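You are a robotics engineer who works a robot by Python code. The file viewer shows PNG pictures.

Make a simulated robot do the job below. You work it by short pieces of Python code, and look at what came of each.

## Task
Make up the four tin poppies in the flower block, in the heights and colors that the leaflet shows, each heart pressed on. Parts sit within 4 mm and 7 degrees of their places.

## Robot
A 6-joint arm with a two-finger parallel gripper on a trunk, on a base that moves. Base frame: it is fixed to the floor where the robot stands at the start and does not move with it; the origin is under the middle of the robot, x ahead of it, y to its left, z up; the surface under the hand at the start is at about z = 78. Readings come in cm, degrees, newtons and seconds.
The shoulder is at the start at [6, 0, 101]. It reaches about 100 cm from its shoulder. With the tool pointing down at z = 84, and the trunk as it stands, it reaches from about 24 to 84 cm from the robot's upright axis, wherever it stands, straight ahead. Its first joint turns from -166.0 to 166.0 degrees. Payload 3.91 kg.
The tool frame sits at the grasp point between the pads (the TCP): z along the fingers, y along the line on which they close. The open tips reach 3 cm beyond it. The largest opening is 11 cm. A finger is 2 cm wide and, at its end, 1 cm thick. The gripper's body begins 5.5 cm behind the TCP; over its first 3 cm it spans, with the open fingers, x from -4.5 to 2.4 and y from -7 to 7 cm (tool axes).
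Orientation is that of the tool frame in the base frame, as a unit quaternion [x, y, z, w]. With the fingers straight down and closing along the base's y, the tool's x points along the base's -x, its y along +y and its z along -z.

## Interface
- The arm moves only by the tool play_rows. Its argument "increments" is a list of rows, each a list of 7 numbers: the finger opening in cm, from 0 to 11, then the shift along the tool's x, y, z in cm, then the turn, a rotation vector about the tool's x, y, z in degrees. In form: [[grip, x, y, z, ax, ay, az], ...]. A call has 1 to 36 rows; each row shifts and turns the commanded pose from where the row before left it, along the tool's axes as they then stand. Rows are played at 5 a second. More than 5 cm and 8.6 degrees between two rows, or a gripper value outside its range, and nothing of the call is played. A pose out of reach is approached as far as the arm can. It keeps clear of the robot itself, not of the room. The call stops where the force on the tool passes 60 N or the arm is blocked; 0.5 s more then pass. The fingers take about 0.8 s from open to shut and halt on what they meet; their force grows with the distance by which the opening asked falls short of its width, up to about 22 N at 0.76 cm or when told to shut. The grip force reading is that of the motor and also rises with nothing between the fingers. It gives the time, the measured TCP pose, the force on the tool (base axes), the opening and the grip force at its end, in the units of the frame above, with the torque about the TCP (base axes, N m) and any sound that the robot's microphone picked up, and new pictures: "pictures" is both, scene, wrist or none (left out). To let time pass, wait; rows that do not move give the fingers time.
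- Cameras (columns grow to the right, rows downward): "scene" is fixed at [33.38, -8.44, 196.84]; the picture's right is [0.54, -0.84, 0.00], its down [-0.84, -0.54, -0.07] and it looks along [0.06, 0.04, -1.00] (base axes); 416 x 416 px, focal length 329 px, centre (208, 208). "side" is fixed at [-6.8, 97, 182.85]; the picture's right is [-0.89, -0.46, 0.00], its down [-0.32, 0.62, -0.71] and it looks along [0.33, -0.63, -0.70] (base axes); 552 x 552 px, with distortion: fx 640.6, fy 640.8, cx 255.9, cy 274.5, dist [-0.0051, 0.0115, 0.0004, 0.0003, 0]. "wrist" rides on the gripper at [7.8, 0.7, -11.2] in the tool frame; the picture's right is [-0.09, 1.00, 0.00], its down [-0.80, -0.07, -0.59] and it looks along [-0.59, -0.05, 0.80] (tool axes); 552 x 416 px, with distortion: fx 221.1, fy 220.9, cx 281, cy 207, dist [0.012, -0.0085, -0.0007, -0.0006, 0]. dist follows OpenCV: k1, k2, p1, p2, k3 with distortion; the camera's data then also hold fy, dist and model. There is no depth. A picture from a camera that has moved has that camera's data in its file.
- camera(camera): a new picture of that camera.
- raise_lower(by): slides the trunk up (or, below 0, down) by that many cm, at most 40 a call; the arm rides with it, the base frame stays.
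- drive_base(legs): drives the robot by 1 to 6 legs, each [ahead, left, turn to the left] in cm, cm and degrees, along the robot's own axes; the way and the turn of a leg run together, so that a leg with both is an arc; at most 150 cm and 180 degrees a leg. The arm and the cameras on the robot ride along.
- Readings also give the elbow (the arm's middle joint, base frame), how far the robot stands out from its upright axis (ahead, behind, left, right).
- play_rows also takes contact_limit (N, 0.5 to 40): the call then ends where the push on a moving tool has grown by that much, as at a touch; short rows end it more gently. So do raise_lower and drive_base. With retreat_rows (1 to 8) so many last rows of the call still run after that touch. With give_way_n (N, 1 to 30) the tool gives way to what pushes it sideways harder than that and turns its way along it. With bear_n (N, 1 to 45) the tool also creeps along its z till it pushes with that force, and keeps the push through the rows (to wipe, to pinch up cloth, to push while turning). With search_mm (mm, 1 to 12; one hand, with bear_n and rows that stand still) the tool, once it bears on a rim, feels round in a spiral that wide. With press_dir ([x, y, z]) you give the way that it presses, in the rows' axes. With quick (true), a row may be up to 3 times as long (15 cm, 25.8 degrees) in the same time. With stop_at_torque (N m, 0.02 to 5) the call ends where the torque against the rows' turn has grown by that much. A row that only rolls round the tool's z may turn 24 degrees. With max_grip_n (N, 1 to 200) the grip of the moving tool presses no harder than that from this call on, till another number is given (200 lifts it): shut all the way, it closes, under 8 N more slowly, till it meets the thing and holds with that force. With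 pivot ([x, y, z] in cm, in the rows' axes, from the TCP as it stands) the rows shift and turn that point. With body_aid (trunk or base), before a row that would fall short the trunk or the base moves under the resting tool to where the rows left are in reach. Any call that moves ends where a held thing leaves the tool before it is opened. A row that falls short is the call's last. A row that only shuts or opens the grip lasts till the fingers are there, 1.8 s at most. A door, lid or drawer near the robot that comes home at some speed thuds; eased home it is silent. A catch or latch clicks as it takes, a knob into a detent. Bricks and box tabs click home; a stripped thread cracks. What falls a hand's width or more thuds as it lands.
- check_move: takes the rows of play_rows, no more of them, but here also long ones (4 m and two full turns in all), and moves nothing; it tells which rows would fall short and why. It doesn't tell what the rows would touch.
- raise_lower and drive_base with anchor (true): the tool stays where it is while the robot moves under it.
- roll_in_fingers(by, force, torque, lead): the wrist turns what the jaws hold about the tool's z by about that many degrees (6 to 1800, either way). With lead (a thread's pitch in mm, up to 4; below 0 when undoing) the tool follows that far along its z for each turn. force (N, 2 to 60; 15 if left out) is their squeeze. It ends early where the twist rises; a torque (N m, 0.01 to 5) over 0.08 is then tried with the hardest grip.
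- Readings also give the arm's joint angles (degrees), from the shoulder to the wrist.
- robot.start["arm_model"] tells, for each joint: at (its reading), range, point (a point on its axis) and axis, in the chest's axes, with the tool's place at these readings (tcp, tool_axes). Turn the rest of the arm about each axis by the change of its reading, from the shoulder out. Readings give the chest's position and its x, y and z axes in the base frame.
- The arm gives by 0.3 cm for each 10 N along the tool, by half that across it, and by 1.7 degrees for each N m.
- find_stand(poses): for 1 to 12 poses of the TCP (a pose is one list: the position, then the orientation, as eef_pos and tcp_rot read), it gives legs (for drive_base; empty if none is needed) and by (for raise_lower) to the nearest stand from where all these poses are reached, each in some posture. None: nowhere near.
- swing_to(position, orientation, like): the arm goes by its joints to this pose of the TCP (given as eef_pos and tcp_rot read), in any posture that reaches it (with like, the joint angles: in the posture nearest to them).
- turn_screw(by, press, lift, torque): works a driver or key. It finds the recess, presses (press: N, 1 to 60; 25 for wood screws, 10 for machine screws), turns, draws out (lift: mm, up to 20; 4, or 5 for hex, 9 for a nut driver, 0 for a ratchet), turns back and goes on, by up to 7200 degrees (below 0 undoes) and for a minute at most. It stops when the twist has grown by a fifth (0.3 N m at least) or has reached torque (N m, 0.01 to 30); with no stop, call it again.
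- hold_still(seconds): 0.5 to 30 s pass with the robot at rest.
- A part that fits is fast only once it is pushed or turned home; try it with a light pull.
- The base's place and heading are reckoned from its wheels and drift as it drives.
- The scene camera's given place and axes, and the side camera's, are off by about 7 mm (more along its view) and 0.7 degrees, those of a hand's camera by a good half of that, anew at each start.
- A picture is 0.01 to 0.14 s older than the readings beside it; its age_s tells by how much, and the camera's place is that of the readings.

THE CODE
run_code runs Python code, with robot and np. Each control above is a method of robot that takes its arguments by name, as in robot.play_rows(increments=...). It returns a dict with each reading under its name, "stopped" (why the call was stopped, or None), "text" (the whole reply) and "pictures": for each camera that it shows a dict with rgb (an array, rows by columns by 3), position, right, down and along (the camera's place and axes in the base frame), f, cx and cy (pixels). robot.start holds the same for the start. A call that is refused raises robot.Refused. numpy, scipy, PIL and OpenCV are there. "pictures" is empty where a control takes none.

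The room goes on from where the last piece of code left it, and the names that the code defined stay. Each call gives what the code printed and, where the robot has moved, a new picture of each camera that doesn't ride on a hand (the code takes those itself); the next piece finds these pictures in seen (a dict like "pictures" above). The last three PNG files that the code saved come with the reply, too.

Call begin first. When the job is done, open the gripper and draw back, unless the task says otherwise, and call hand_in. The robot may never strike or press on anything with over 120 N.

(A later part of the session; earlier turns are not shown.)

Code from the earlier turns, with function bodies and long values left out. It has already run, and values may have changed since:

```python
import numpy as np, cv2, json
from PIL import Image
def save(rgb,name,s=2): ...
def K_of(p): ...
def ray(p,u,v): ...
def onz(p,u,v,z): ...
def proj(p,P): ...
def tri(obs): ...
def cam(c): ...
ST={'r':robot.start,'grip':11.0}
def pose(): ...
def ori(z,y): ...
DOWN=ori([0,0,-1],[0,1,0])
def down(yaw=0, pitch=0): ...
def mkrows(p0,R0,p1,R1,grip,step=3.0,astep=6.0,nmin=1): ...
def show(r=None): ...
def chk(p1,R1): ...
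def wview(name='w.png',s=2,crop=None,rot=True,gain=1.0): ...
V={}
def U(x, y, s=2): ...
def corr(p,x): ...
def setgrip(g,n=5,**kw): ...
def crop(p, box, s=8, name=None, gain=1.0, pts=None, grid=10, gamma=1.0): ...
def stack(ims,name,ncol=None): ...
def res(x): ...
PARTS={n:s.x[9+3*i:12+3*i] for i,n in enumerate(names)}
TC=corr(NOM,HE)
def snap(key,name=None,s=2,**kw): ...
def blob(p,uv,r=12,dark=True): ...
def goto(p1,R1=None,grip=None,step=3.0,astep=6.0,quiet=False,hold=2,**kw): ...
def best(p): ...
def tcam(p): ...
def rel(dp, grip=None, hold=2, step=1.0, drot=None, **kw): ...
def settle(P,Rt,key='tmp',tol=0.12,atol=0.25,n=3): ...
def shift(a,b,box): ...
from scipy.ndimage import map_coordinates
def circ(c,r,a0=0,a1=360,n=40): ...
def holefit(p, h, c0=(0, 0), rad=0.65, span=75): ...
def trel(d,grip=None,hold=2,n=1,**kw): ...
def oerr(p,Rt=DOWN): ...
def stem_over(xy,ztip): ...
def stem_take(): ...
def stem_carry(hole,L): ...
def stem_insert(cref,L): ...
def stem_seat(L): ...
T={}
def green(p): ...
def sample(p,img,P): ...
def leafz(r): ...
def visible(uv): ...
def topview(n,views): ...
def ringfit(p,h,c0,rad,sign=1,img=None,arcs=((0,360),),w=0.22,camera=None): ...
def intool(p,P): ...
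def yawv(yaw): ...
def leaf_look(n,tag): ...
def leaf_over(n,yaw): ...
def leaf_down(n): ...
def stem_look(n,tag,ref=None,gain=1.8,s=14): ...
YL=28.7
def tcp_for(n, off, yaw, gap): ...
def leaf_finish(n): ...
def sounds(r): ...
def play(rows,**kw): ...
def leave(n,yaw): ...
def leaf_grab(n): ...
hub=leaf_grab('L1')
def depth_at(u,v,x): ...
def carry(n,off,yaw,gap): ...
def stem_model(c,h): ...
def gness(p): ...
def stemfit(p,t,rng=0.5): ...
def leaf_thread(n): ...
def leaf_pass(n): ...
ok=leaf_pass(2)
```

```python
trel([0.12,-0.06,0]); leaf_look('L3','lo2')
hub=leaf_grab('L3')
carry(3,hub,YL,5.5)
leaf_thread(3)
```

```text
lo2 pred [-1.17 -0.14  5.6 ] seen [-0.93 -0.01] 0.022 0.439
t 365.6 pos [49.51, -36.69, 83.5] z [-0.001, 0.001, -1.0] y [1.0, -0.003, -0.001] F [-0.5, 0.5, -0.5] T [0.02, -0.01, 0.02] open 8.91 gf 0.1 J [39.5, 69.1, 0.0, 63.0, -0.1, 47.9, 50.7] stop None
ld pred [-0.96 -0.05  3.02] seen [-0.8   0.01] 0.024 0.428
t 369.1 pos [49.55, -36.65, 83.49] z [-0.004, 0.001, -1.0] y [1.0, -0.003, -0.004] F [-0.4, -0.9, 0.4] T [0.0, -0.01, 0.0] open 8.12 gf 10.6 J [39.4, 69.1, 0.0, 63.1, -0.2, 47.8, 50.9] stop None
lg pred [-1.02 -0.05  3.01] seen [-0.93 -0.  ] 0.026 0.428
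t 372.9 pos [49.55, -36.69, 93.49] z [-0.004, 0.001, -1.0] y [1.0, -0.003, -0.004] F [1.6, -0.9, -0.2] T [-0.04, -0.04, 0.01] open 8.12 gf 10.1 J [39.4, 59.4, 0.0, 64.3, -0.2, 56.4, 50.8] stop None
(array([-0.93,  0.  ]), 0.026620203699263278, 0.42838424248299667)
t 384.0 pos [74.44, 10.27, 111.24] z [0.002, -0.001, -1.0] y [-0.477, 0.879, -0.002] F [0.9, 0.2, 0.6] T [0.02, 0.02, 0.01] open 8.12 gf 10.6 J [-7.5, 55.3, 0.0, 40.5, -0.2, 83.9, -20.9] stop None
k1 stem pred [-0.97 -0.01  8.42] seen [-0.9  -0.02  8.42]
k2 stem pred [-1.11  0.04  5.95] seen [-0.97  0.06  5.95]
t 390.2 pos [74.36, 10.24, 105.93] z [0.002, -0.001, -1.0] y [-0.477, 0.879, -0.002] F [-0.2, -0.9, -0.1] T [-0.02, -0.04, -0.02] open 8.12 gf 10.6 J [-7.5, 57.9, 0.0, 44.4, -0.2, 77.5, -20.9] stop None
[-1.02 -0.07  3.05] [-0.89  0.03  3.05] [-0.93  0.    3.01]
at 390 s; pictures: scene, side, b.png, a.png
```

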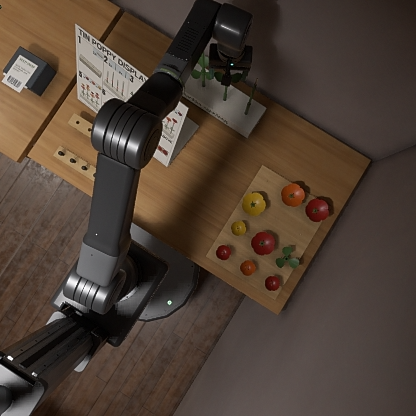

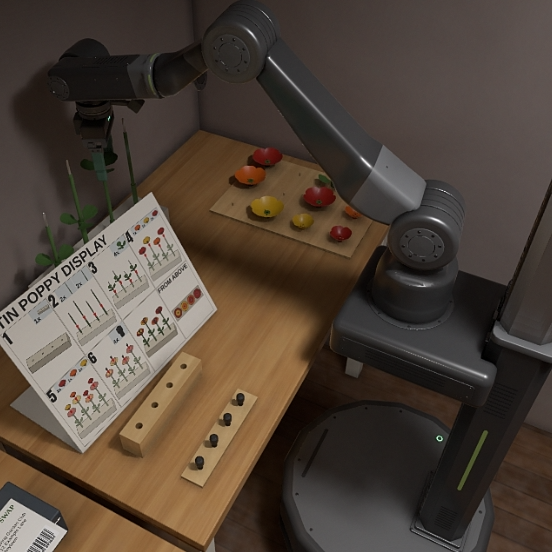

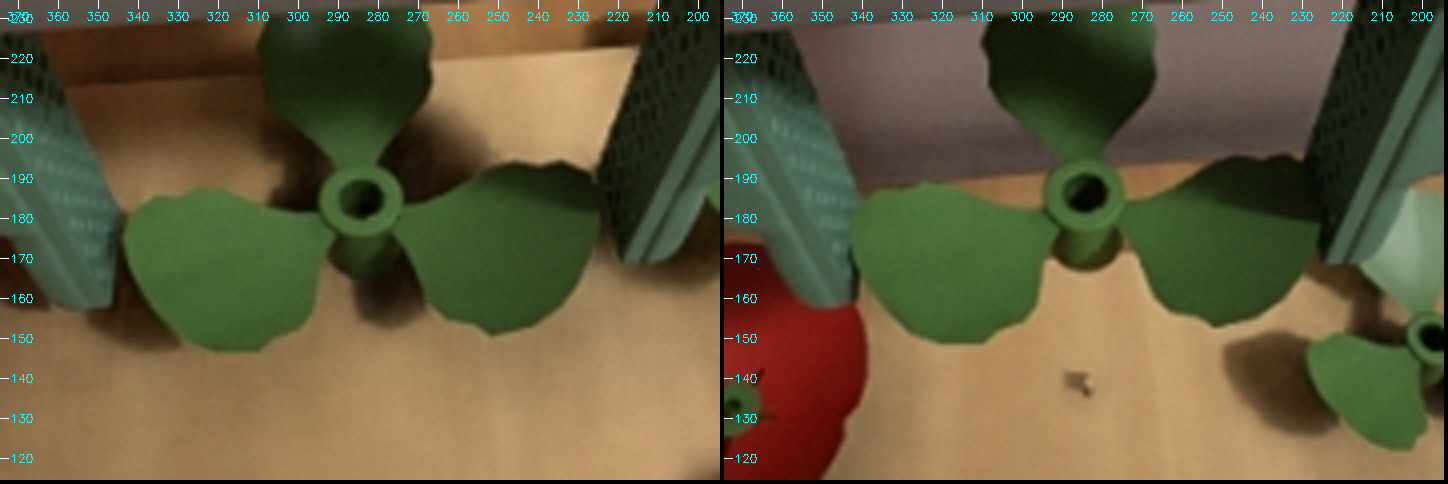

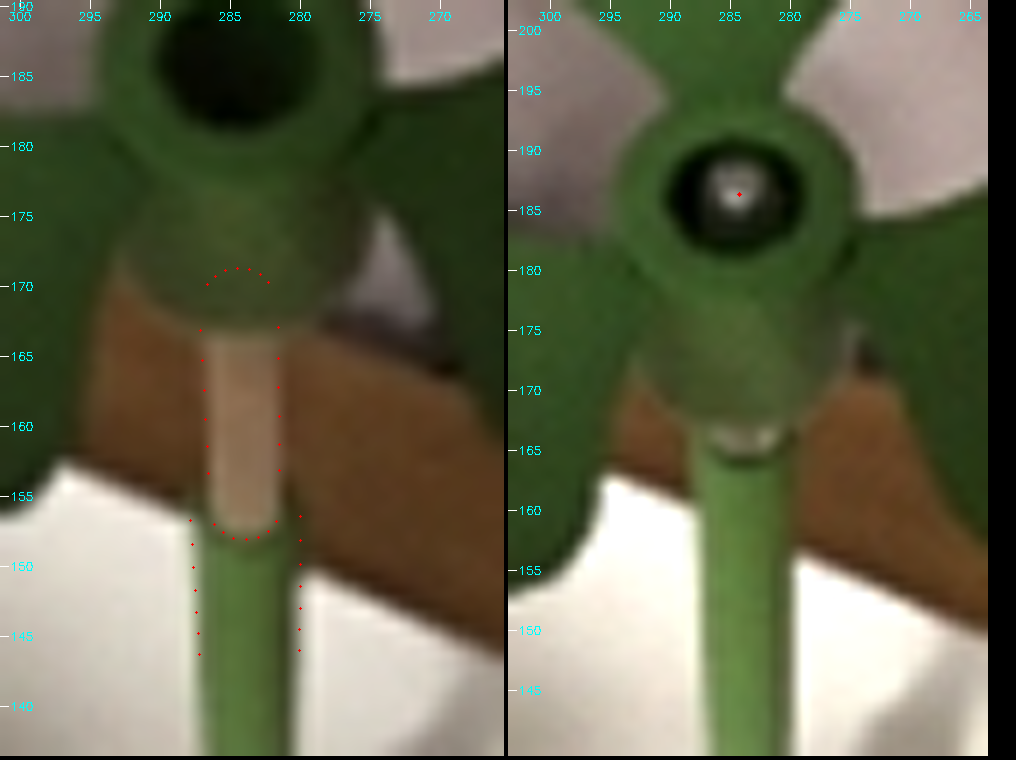

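```python
ok=leaf_pass(3); print(ok)
if ok: leaf_finish(3)
else: crop(V['k5'],(195,90,375,235),5,'a.png',gain=1.6)
```

```text
t 393.2 pos [74.44, 10.25, 103.91] z [0.002, -0.001, -1.0] y [-0.477, 0.879, -0.002] F [0.4, 0.0, 0.7] T [0.0, -0.03, 0.03] open 8.12 gf 9.8 J [-7.5, 59.1, 0.0, 45.6, -0.2, 75.1, -20.9] stop None
blade shift px [-0.93  0.56] [-0.   -0.09]
True
t 396.8 pos [74.29, 10.33, 97.76] z [0.002, -0.001, -1.0] y [-0.477, 0.879, -0.002] F [-0.3, -0.4, 0.3] T [-0.02, 0.0, 0.02] open 8.12 gf 10.4 J [-7.6, 63.0, 0.0, 48.2, -0.2, 68.6, -20.8] stop None
[] ['mean force', "joints allow a turn about the tool's z of"]
t 398.8 pos [74.31, 10.3, 97.78] z [0.0, -0.002, -1.0] y [-0.477, 0.879, -0.002] F [-0.3, 0.2, -0.2] T [-0.03, 0.02, -0.01] open 9.03 gf 0.0 J [-7.5, 63.0, 0.0, 48.0, -0.2, 68.8, -20.9] stop None
at 399 s; pictures: scene, side, a.png
```

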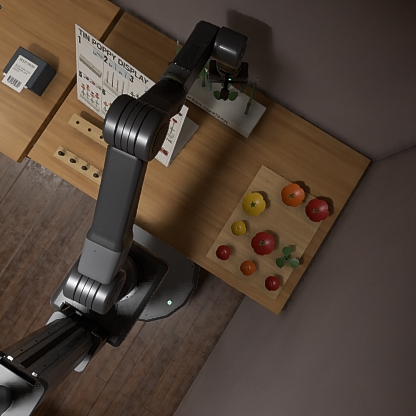

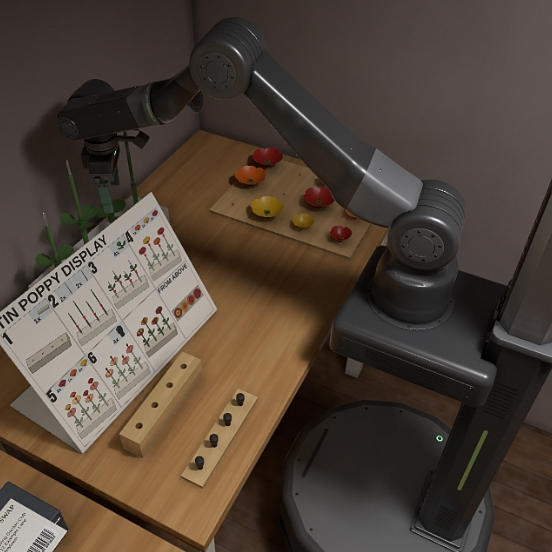

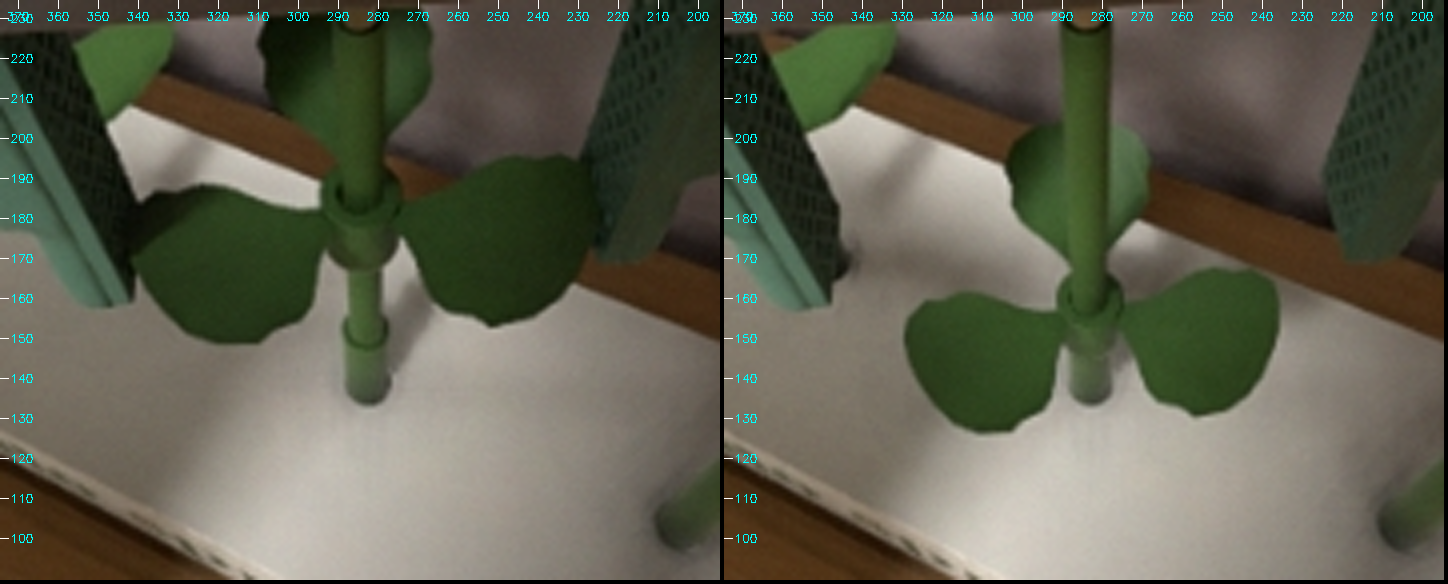

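```python
leave(3,YL)
goto([42,-24,102],down(-90),quiet=True)
goto([39.5,-33,94],down(-90),quiet=True)
leaf_over('L4',-90)
hub=leaf_grab('L4')
carry(4,hub,YL,5.5)
leaf_thread(4)
```

```text
t 413.2 pos [39.42, -36.9, 86.05] z [0.003, 0.0, -1.0] y [1.0, 0.004, 0.003] F [0.2, -0.7, -1.2] T [0.0, 0.0, 0.02] open 8.94 gf 0.1 J [46.5, 61.2, 0.0, 77.8, 0.2, 40.7, 43.2] stop None
lo pred [-0.61  0.04  5.52] seen [-0.95  0.14] 0.016 0.439
lo2 pred [-0.57 -0.2   5.47] seen [-0.8  0. ] 0.023 0.437
[ 0.01 -0.18  0.2 ]
t 415.9 pos [39.48, -36.92, 83.54] z [0.003, 0.0, -1.0] y [1.0, 0.004, 0.003] F [-0.3, -1.0, 0.0] T [0.0, 0.01, -0.04] open 8.94 gf 0.2 J [46.6, 64.1, 0.0, 76.8, 0.2, 38.9, 43.1] stop None
ld pred [-0.57 -0.05  2.94] seen [-0.67  0.06] 0.021 0.434
ld pred [-0.67 -0.1   3.02] seen [-0.88 -0.05] 0.019 0.439
t 420.3 pos [39.59, -36.87, 83.58] z [-0.0, 0.006, -1.0] y [1.0, 0.003, 0.0] F [-0.1, 0.7, -0.1] T [0.04, 0.0, 0.05] open 8.14 gf 10.2 J [46.4, 64.1, 0.0, 76.7, 0.2, 39.3, 43.3] stop None
lg pred [-0.65 -0.13  3.04] seen [-1.   -0.01] 0.031 0.429
t 424.0 pos [39.58, -36.68, 93.53] z [-0.0, 0.006, -1.0] y [1.0, 0.003, 0.0] F [-0.3, 0.1, -0.3] T [0.0, 0.0, 0.02] open 8.14 gf 10.2 J [46.2, 53.4, 0.0, 77.8, 0.2, 48.9, 43.5] stop None
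(array([-0.99, -0.01]), 0.021064235301876195, 0.43903328293627253)
t 434.9 pos [74.28, 1.46, 118.35] z [-0.001, -0.004, -1.0] y [-0.484, 0.875, -0.003] F [0.7, -1.4, -0.7] T [-0.01, 0.0, -0.01] open 8.14 gf 10.2 J [-0.2, 53.8, 0.0, 32.0, -0.3, 94.2, -28.8] stop None
k1 stem pred [-0.85 -0.1   8.45] seen [-0.68 -0.21  8.45]
k2 stem pred [-1.15  0.12  6.29] seen [-1.11  0.11  6.29]
t 440.5 pos [74.26, 1.24, 112.76] z [-0.001, -0.004, -1.0] y [-0.484, 0.875, -0.003] F [-0.2, -0.2, 0.1] T [0.02, 0.03, 0.03] open 8.14 gf 10.0 J [0.0, 55.0, 0.0, 39.0, -0.3, 86.1, -28.9] stop None
[-1.03 -0.02  2.88] [-0.96 -0.06  2.88] [-0.99 -0.01  3.04]
at 441 s; pictures: scene, side, b.png, a.png
```

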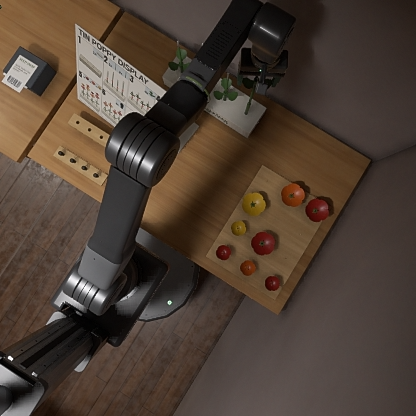

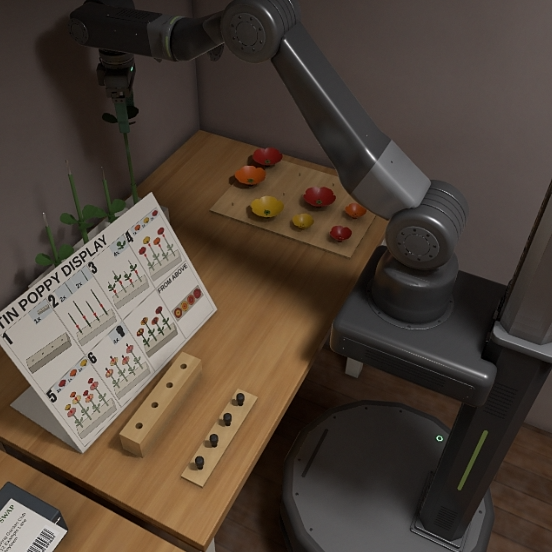

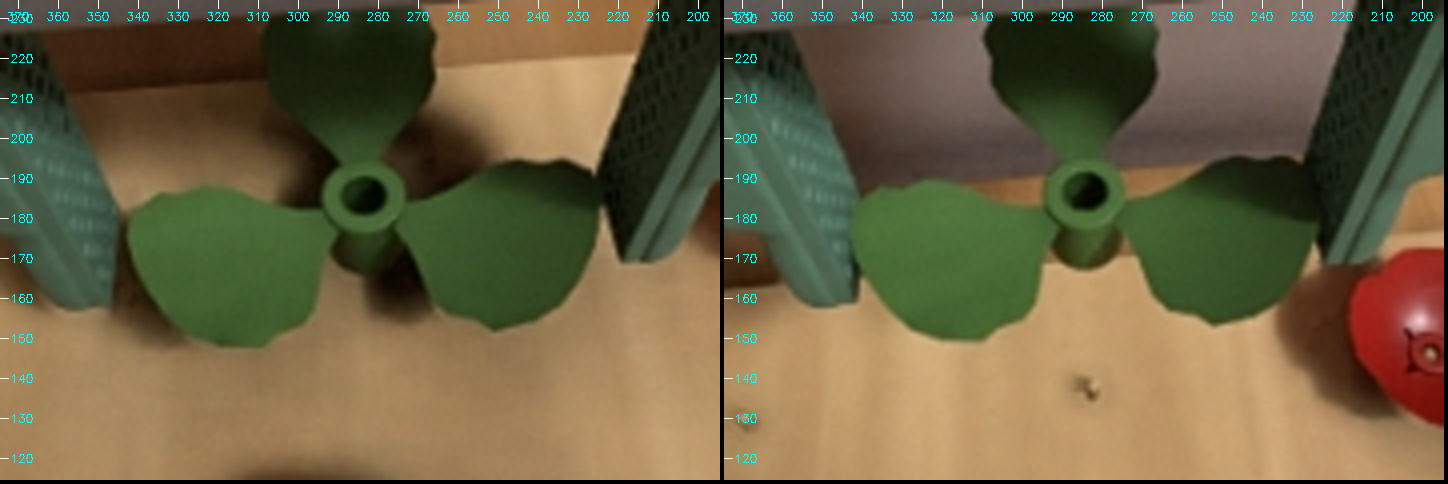

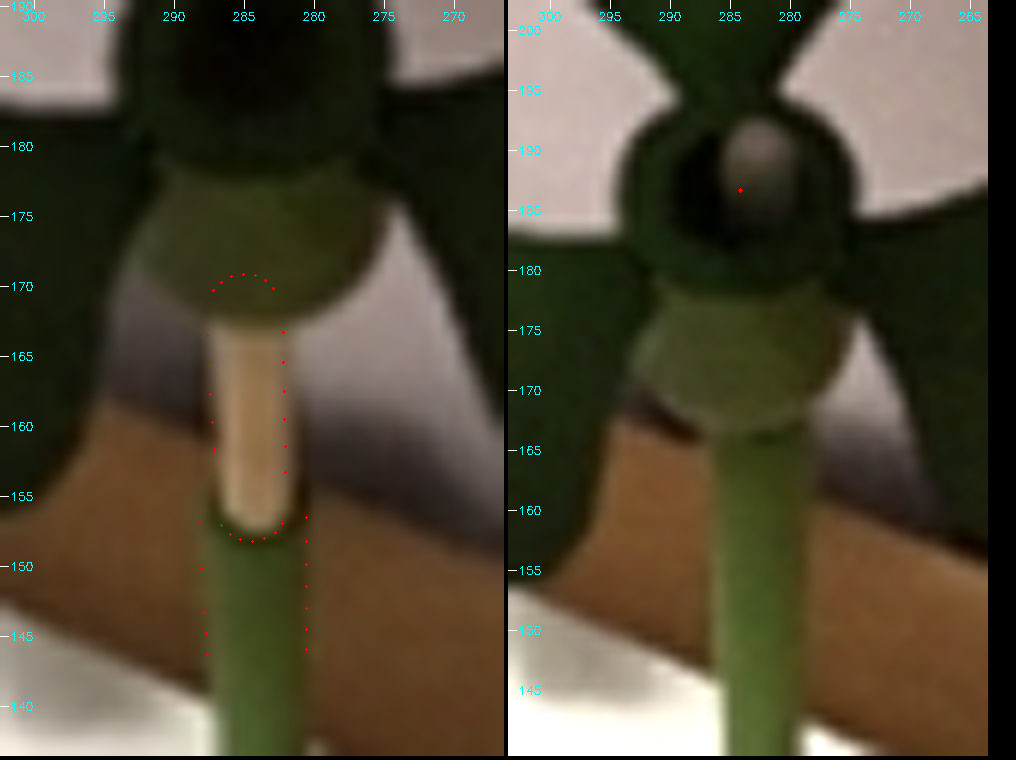

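```python
trel([-0.07,-0.11,0]); p=snap('k3')
crop(p,(264,140,304,203),12,'b.png',gain=2.2,grid=5,pts=[(proj(TC,hub),(255,0,0),2)])
ok=leaf_pass(4); print(ok)
if ok: leaf_finish(4)
else: crop(V['k5'],(195,90,375,235),5,'a.png',gain=1.6)
```

```text
t 444.2 pos [74.38, 1.2, 110.67] z [-0.001, -0.004, -1.0] y [-0.484, 0.875, -0.003] F [0.6, -0.6, -0.9] T [-0.01, 0.02, -0.01] open 8.14 gf 10.6 J [0.0, 56.0, 0.0, 40.5, -0.3, 83.6, -29.0] stop None
blade shift px [-0.18  0.24] [-0.17  0.03]
True
t 447.8 pos [74.23, 1.15, 104.77] z [-0.001, -0.004, -1.0] y [-0.484, 0.875, -0.003] F [0.2, 0.2, -0.7] T [0.0, 0.0, 0.0] open 8.14 gf 9.7 J [0.1, 58.7, 0.0, 44.6, -0.3, 76.7, -29.0] stop None
[] ['mean force', "joints allow a turn about the tool's z of"]
t 449.8 pos [74.22, 1.18, 104.79] z [-0.003, -0.005, -1.0] y [-0.484, 0.875, -0.003] F [-0.5, -0.6, 0.2] T [-0.01, -0.01, 0.02] open 9.05 gf 0.0 J [0.1, 58.7, 0.0, 44.5, -0.3, 76.8, -29.0] stop None
at 450 s; pictures: scene, side, b.png, a.png
```

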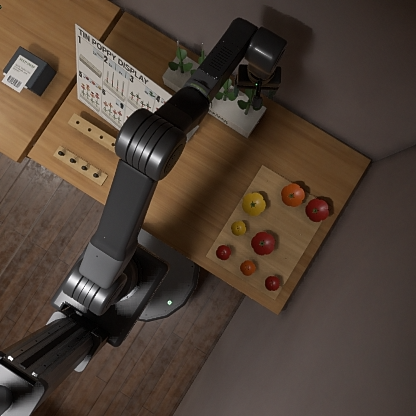

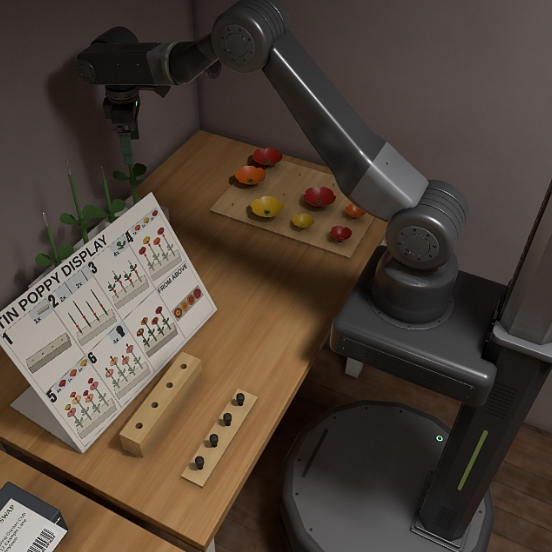

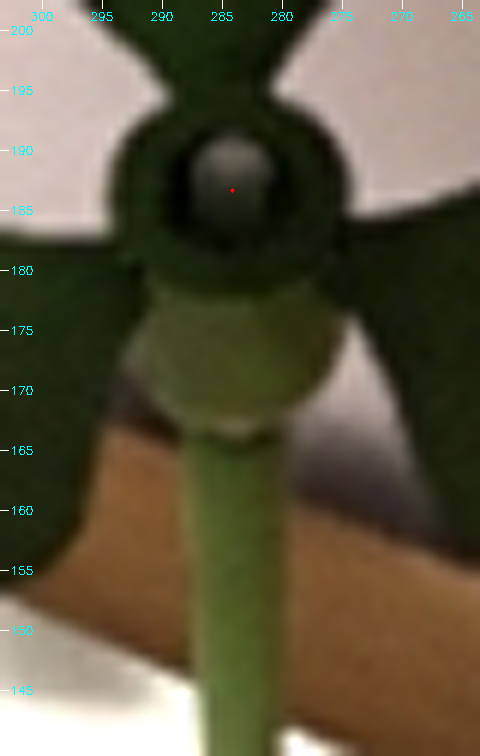

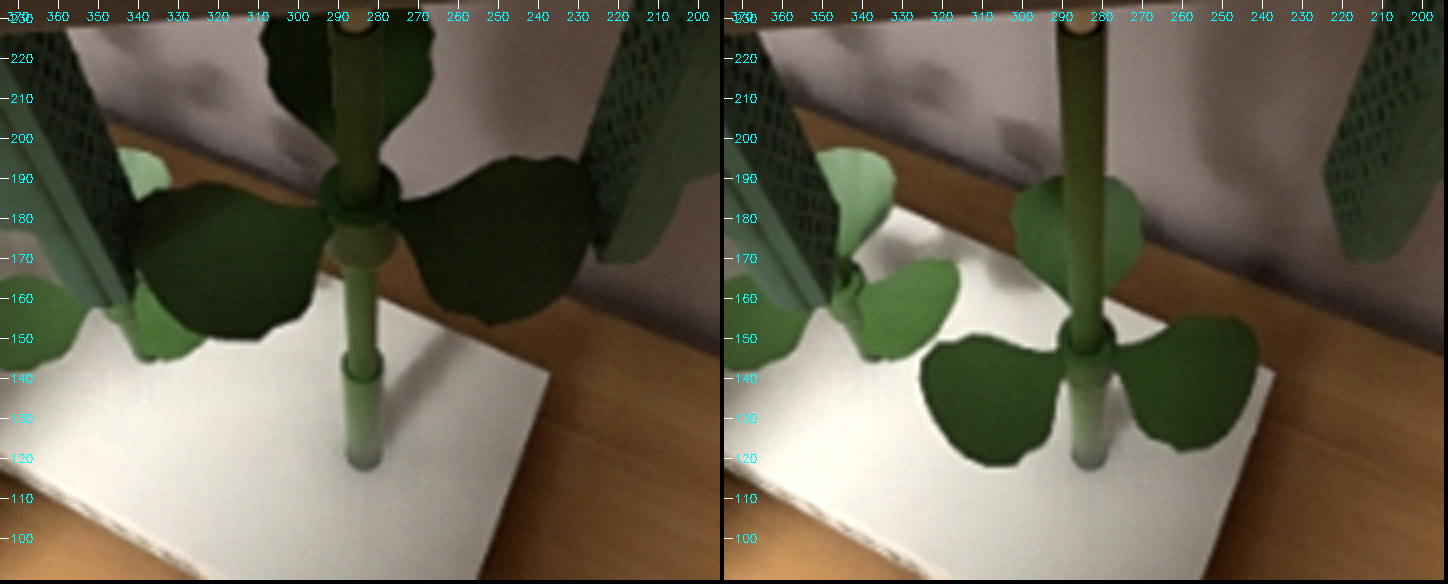

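```python
p0,_=pose(); goto([p0[0],p0[1],116],down(YL),quiet=True,step=2)
goto([75.2,12,116],DOWN,grip=11,quiet=True); snap('r4','w1.png')
def satur(p):
    a=p['rgb'].astype(float)+2
    return np.clip((0.33-a[...,2]/a[...,0])/0.1,0,1).astype(np.float32)
allv=['l2','l1','c0','c2','c3','c6','c7','c1','c5','t1','c8']
def cupmask(p):
    a=p['rgb'].astype(float)+2
    return np.clip(np.maximum((0.30-a[...,2]/a[...,0])/0.1,(0.52-a[...,1]/a[...,0])/0.1),0,1).astype(np.float32)
CM={k:cupmask(V[k]) for k in allv}
def rim(n,k,z,rmax):
    c=PARTS[n]; a=np.radians(np.arange(0,360,3)); rr=np.arange(rmax-1.4,rmax+0.9,0.03)
    P=np.dstack([c[0]+np.outer(np.cos(a),rr),c[1]+np.outer(np.sin(a),rr),np.full((len(a),len(rr)),z)])
    s_,uv=sample(V[k],CM[k],P); vis=visible(uv).reshape(s_.shape).all(1)
    out=rr[0]+s_.sum(1)*0.03; out[~vis|(s_[:,0]<0.7)|(s_[:,-1]>0.3)]=np.nan
    return out
import warnings; warnings.filterwarnings('ignore')
RIM={}
for n,rm in [('BY',4.1),('BO',4.1),('BR1',4.1),('BR2',4.1),('SY',2.6),('SO',2.6),('SR1',2.6),('SR2',2.6)]:
    zs=np.arange(80.6,83.6,0.1); sc=[]
    for z in zs:
        A=np.array([rim(n,k,z,rm) for k in allv]); sc.append(np.nanmean(np.abs(A-np.nanmedian(A,0))))
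    z=zs[np.nanargmin(sc)]; A=np.nanmedian([rim(n,k,z,rm) for k in allv],0); RIM[n]=A
    a=np.radians(np.arange(0,360,3)); ok=~np.isnan(A)
    ph=np.degrees(np.angle(((A-np.nanmean(A))*np.exp(5j*a))[ok].sum()))/5
    print(n,'rim z',z.round(2),'err',round(np.nanmin(sc),3),'r',np.nanpercentile(A,[2,50,98]),'petal at',round(ph,1),ok.sum())
im=np.full((900,900,3),255,np.uint8)
for j,n in enumerate(RIM):
    a=np.radians(np.arange(0,360,3)); cx,cy=150+300*(j%3),150+300*(j//3)
    for r_,a_ in zip(RIM[n],a):
        if not np.isnan(r_): cv2.circle(im,(int(cx-33*r_*np.sin(a_)),int(cy-33*r_*np.cos(a_))),2,(0,0,0),-1)
    cv2.putText(im,n,(cx-20,cy),0,0.6,(200,0,0),1)
Image.fromarray(im).save('a.png')
```

```text
BY rim z 81.8 err 0.099 r [3.67 4.11 4.41] petal at 2.2 108
BO rim z 81.7 err 0.065 r [3.79 4.08 4.59] petal at 20.9 98
BR1 rim z 81.7 err 0.067 r [3.79 4.2  4.51] petal at -30.8 118
BR2 rim z 82.1 err 0.058 r [3.74 4.05 4.49] petal at -19.3 105
SY rim z 81.1 err 0.048 r [2.43 2.66 3.06] petal at 16.6 99
SO rim z 81.3 err 0.061 r [2.27 2.62 2.88] petal at -1.2 108
SR1 rim z 81.3 err 0.057 r [2.27 2.65 2.8 ] petal at 4.4 120
SR2 rim z 81.3 err 0.053 r [2.31 2.66 2.9 ] petal at 31.6 102
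at 454 s; pictures: scene, side, w1.png, a.png
```

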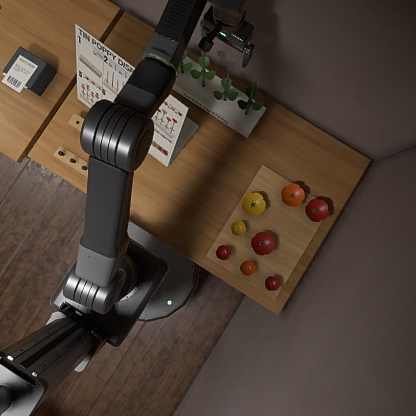

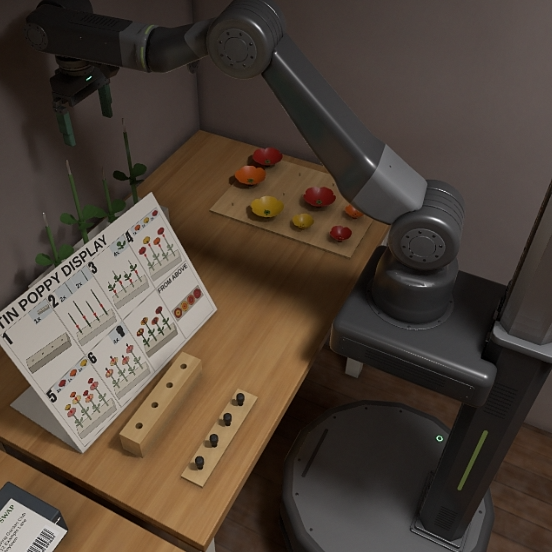

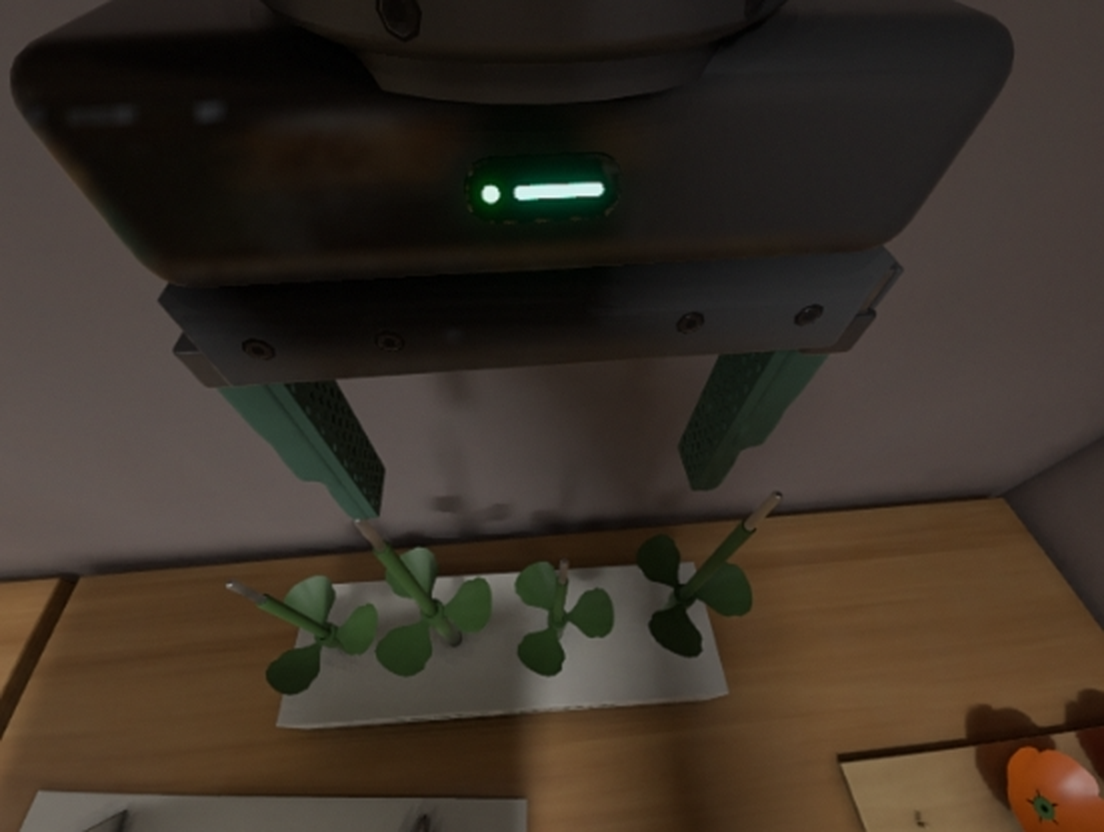

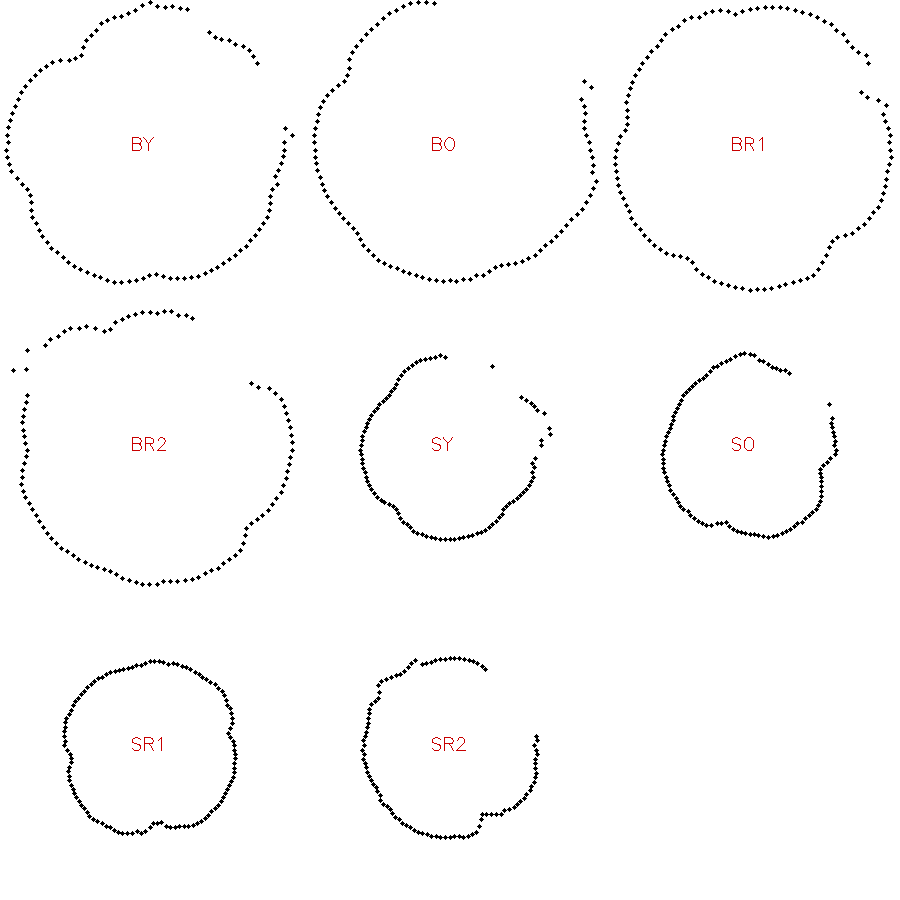

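```python
goto([62,-6,116],DOWN,quiet=True)
goto([46.5,-27.7,89],DOWN,quiet=True); snap('u1','w1.png')
goto([36.5,-27.7,89],DOWN,quiet=True); snap('u2','w2.png')
def rect(p,c,z,half=5,res=0.025,gain=1.6):
    g=np.arange(-half,half,res); X,Y=np.meshgrid(-g,-g,indexing='ij')
    uv=proj(p,np.c_[X.ravel()+c[0],Y.ravel()+c[1],np.full(X.size,z)]).astype(np.float32)
    im=cv2.remap(p['rgb'],uv[:,0].reshape(X.shape),uv[:,1].reshape(X.shape),cv2.INTER_CUBIC)
    return np.clip(im*gain,0,255).astype(np.uint8)
stack([rect(V['u1'],PARTS['BR1'],81.8),rect(V['u1'],PARTS['BR1'],80.1,2.5,0.0125),rect(V['u2'],PARTS['SO'],81.3),rect(V['u2'],PARTS['SO'],79.85,2.5,0.0125)],'a.png',2)
```

```text
at 462 s; pictures: scene, side, w1.png, w2.png, a.png
```

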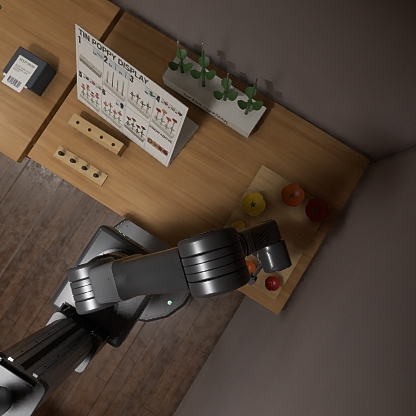

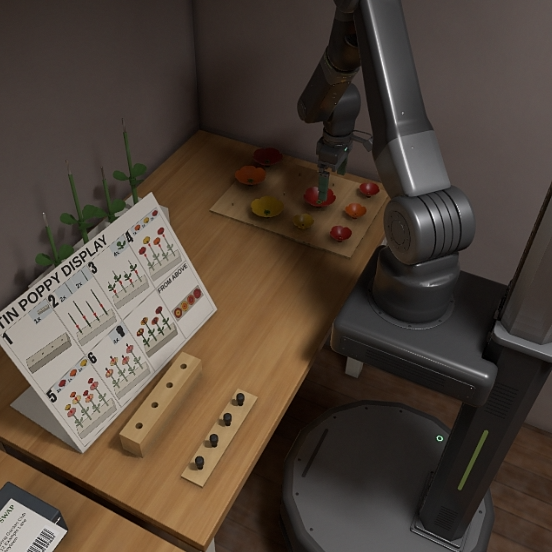

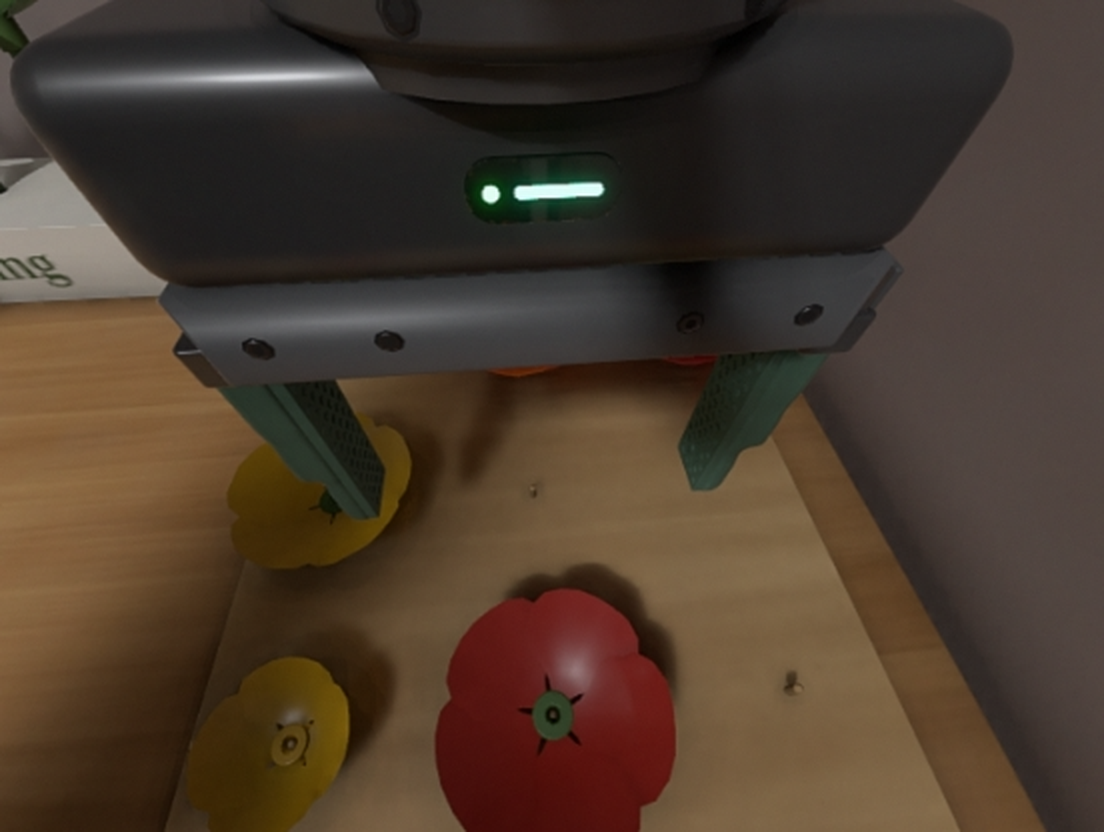

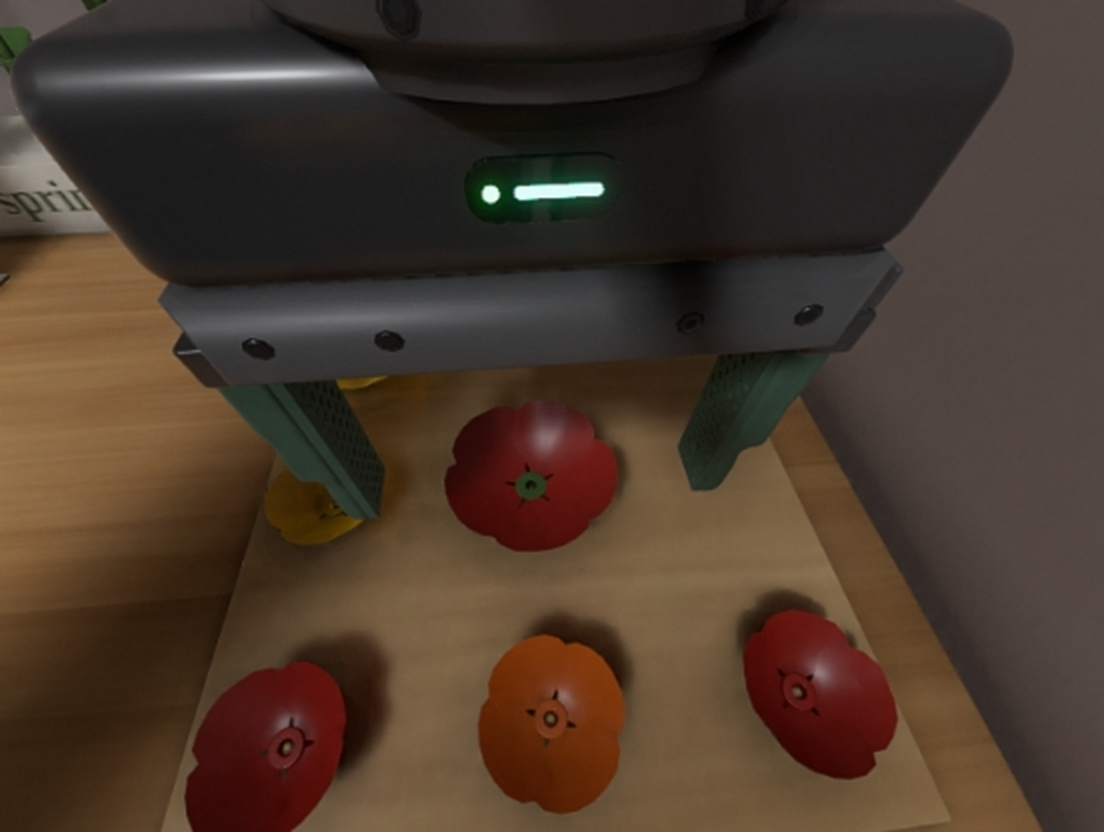

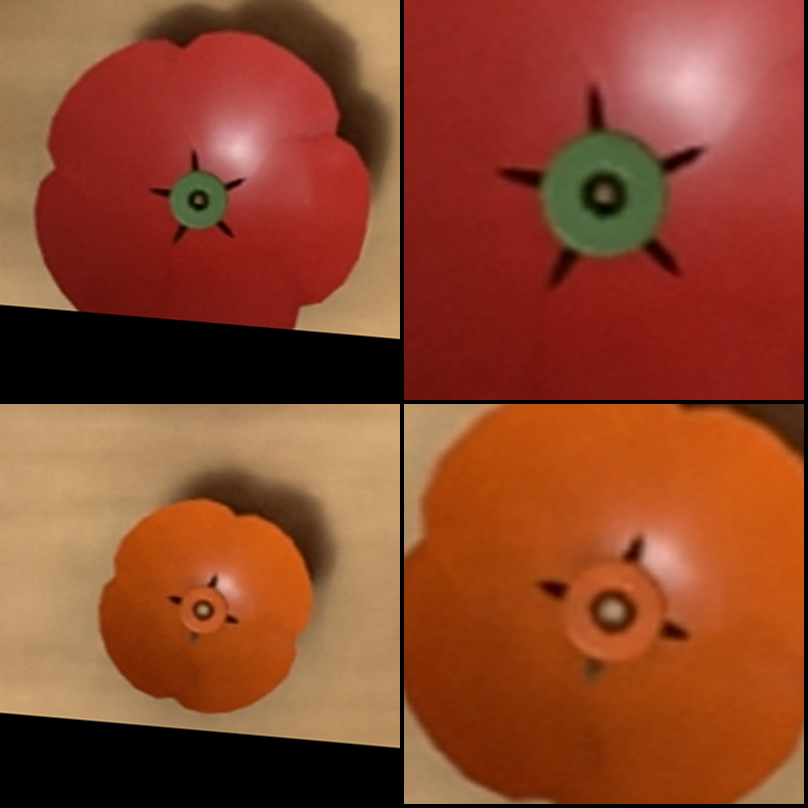

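```python
ZB,ZS=80.1,79.85
def slit_angle(p,c,nf,r0,r1,dz):
    a=np.radians(np.arange(0,360,3)); g=p['rgb'].astype(float).max(2); acc=0
    for r_ in np.linspace(r0,r1,5):
        P=np.c_[c[0]+r_*np.cos(a),c[1]+r_*np.sin(a),np.full(len(a),c[2]-dz)]
        uv=proj(TC,P); v=np.log(map_coordinates(g,[uv[:,1],uv[:,0]],order=1)+5)
        acc+=((v.mean()-v)*np.exp(1j*nf*a)).sum()
    return np.degrees(np.angle(acc))/nf   # slit direction in the tool's xy plane
def big_fit(p,t):
    c,e,rr=ringfit(p,t[2],t,0.78,-1,img=gness(p),w=0.35); c,e,rr=ringfit(p,t[2],c,0.78,-1,img=gness(p),w=0.15)
    c=np.array([*c,t[2]]); sa=slit_angle(p,c,5,0.9,1.15,0.0)
    return c,e,rr,(sa-90+36)%72-36
def big_look(n,tag):
    p=snap(tag); t=intool(p,[*PARTS[n][:2],ZB]); c,e,rr,da=big_fit(p,t)
    print(tag,'pred',t,'seen',c,round(e,3),round(rr,3),'notch off',round(da,1)); return p,c,da
def tmove(d,roll=0,hold=3,**kw):
    g=float(ST['grip']); n=max(1,int(np.ceil(abs(roll)/6)))
    rows=[[g,float(d[0]),float(d[1]),float(d[2]),0,0,0]]+([[g,0,0,0,0,0,float(roll)/n]]*n if roll else [])+[[g,0,0,0,0,0,0]]*hold
    return play(rows,**kw)
YOFF=0.13
def big_over(n,yaw):
    P=np.array([*PARTS[n][:2],0])
    goto(P+[0,0,90],down(yaw),grip=9.4,quiet=True)
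    goto(P+[0,0,86.3],down(yaw))
    p,c,da=big_look(n,'lo'); tmove([c[0],c[1]-YOFF,0],da if abs(da)>1 else 0)
    p,c,da=big_look(n,'lo2')
    r=rel([0,0,84.0-best(p)[0][2]],step=0.4,contact_limit=2.5); show(); assert not r['stopped']
    p,c,da=big_look(n,'ld')
    if abs(c[1]-YOFF)>0.04 or abs(c[0])>0.08:
        tmove([c[0],c[1]-YOFF,0]); p,c,da=big_look(n,'ld')
    crop(p,(195,110,375,235),6,'a.png',gain=1.6,pts=[(proj(TC,circ(c,.78)),(255,255,255),1)])
    return c
c=big_over('BR1',-13)
```

```text
t 463.6 pos [39.64, -27.67, 86.29] z [0.008, 0.001, -1.0] y [0.226, 0.974, 0.003] F [0.4, 1.0, 0.1] T [-0.01, 0.02, -0.03] open 9.42 gf 0.1 J [39.0, 56.5, 0.0, 90.9, 0.6, 32.3, -26.3] stop None
lo pred [ 0.17 -0.09  6.14] seen [ 0.19 -0.07  6.14] 0.031 0.795 notch off -1.2
lo2 pred [0.05 0.14 6.21] seen [-0.    0.15  6.21] 0.038 0.795 notch off -0.1
t 466.5 pos [39.45, -27.88, 84.06] z [0.006, 0.001, -1.0] y [0.209, 0.978, 0.003] F [-0.3, 0.2, 0.4] T [0.03, 0.0, -0.01] open 9.42 gf 0.2 J [39.3, 59.4, 0.0, 90.3, 0.6, 30.1, -27.7] stop None
ld pred [0.11 0.13 3.88] seen [0.04 0.16 3.88] 0.035 0.806 notch off -0.4
at 467 s; pictures: scene, side, a.png
```

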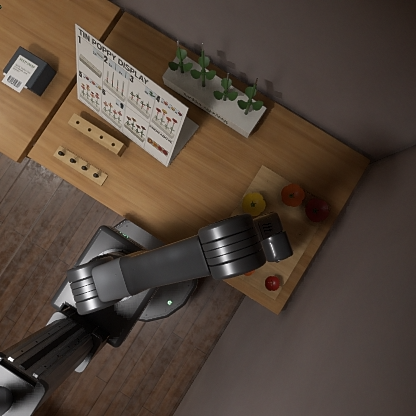

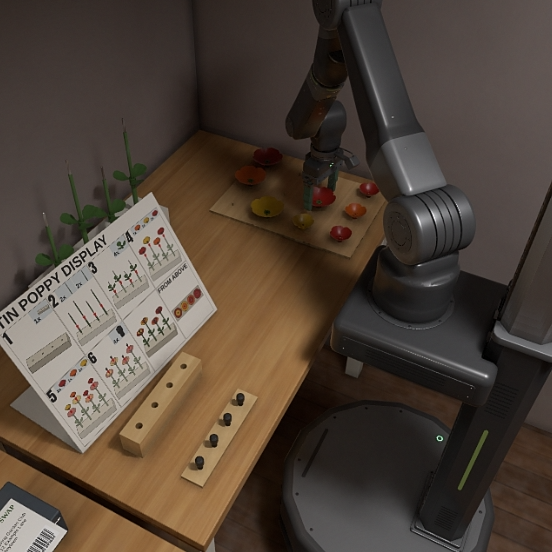

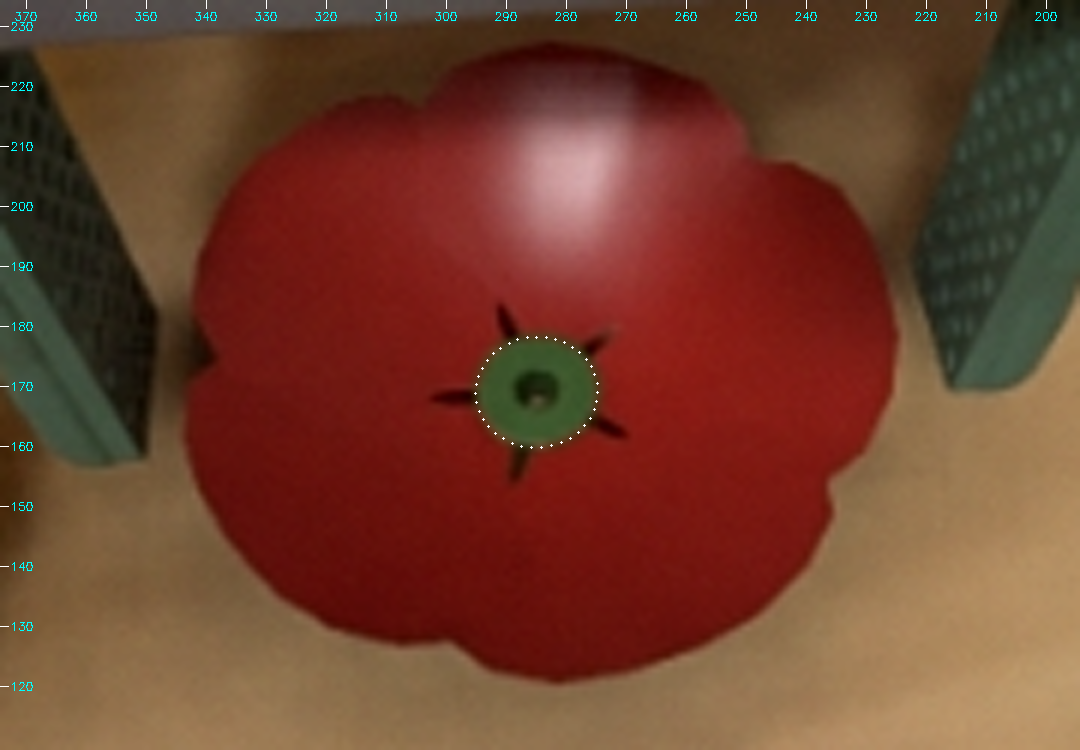

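```python
def big_grab(n):
    r=setgrip(0,8,max_grip_n=7); r=setgrip(0,4,max_grip_n=12); show()
    q,c2,da=big_look(n,'lg')
    assert 7.6<r['opening']<8.6
    r=rel([0,0,3],step=0.4,contact_limit=4); assert not r['stopped']
    q2=snap('lh'); print(big_fit(q2,c2))
    r=rel([0,0,7],step=1.5); show()
    q3=snap('lh2'); c3=big_fit(q3,c2); print(c3)
    stack([crop(a,(205,110,365,235),4,gain=1.6) for a in (V['ld'],q,q3)],'b.png')
    return c3[0]
hub=big_grab('BR1')
```

```text
t 470.4 pos [39.43, -27.91, 84.06] z [0.002, 0.004, -1.0] y [0.199, 0.98, 0.004] F [-0.3, 0.8, -0.2] T [0.04, 0.0, 0.01] open 8.09 gf 10.8 J [39.3, 59.4, 0.0, 90.2, 0.5, 30.3, -28.1] stop None
lg pred [0.02 0.22 3.97] seen [-0.05  0.15  3.97] 0.04 0.799 notch off 0.3
(array([-0.04,  0.15,  3.97]), 0.026050610206827363, 0.795420679454621, np.float64(0.28054688328465716))
t 474.3 pos [39.29, -28.0, 93.93] z [0.002, 0.004, -1.0] y [0.201, 0.98, 0.004] F [0.3, 0.1, -0.7] T [0.01, -0.02, 0.0] open 8.09 gf 10.7 J [39.3, 47.3, 0.0, 91.2, 0.4, 41.4, -28.0] stop None
(array([-0.04,  0.14,  3.97]), 0.021854877937088377, 0.7950743539586911, np.float64(0.11326308329765311))
at 474 s; pictures: scene, side, b.png
```

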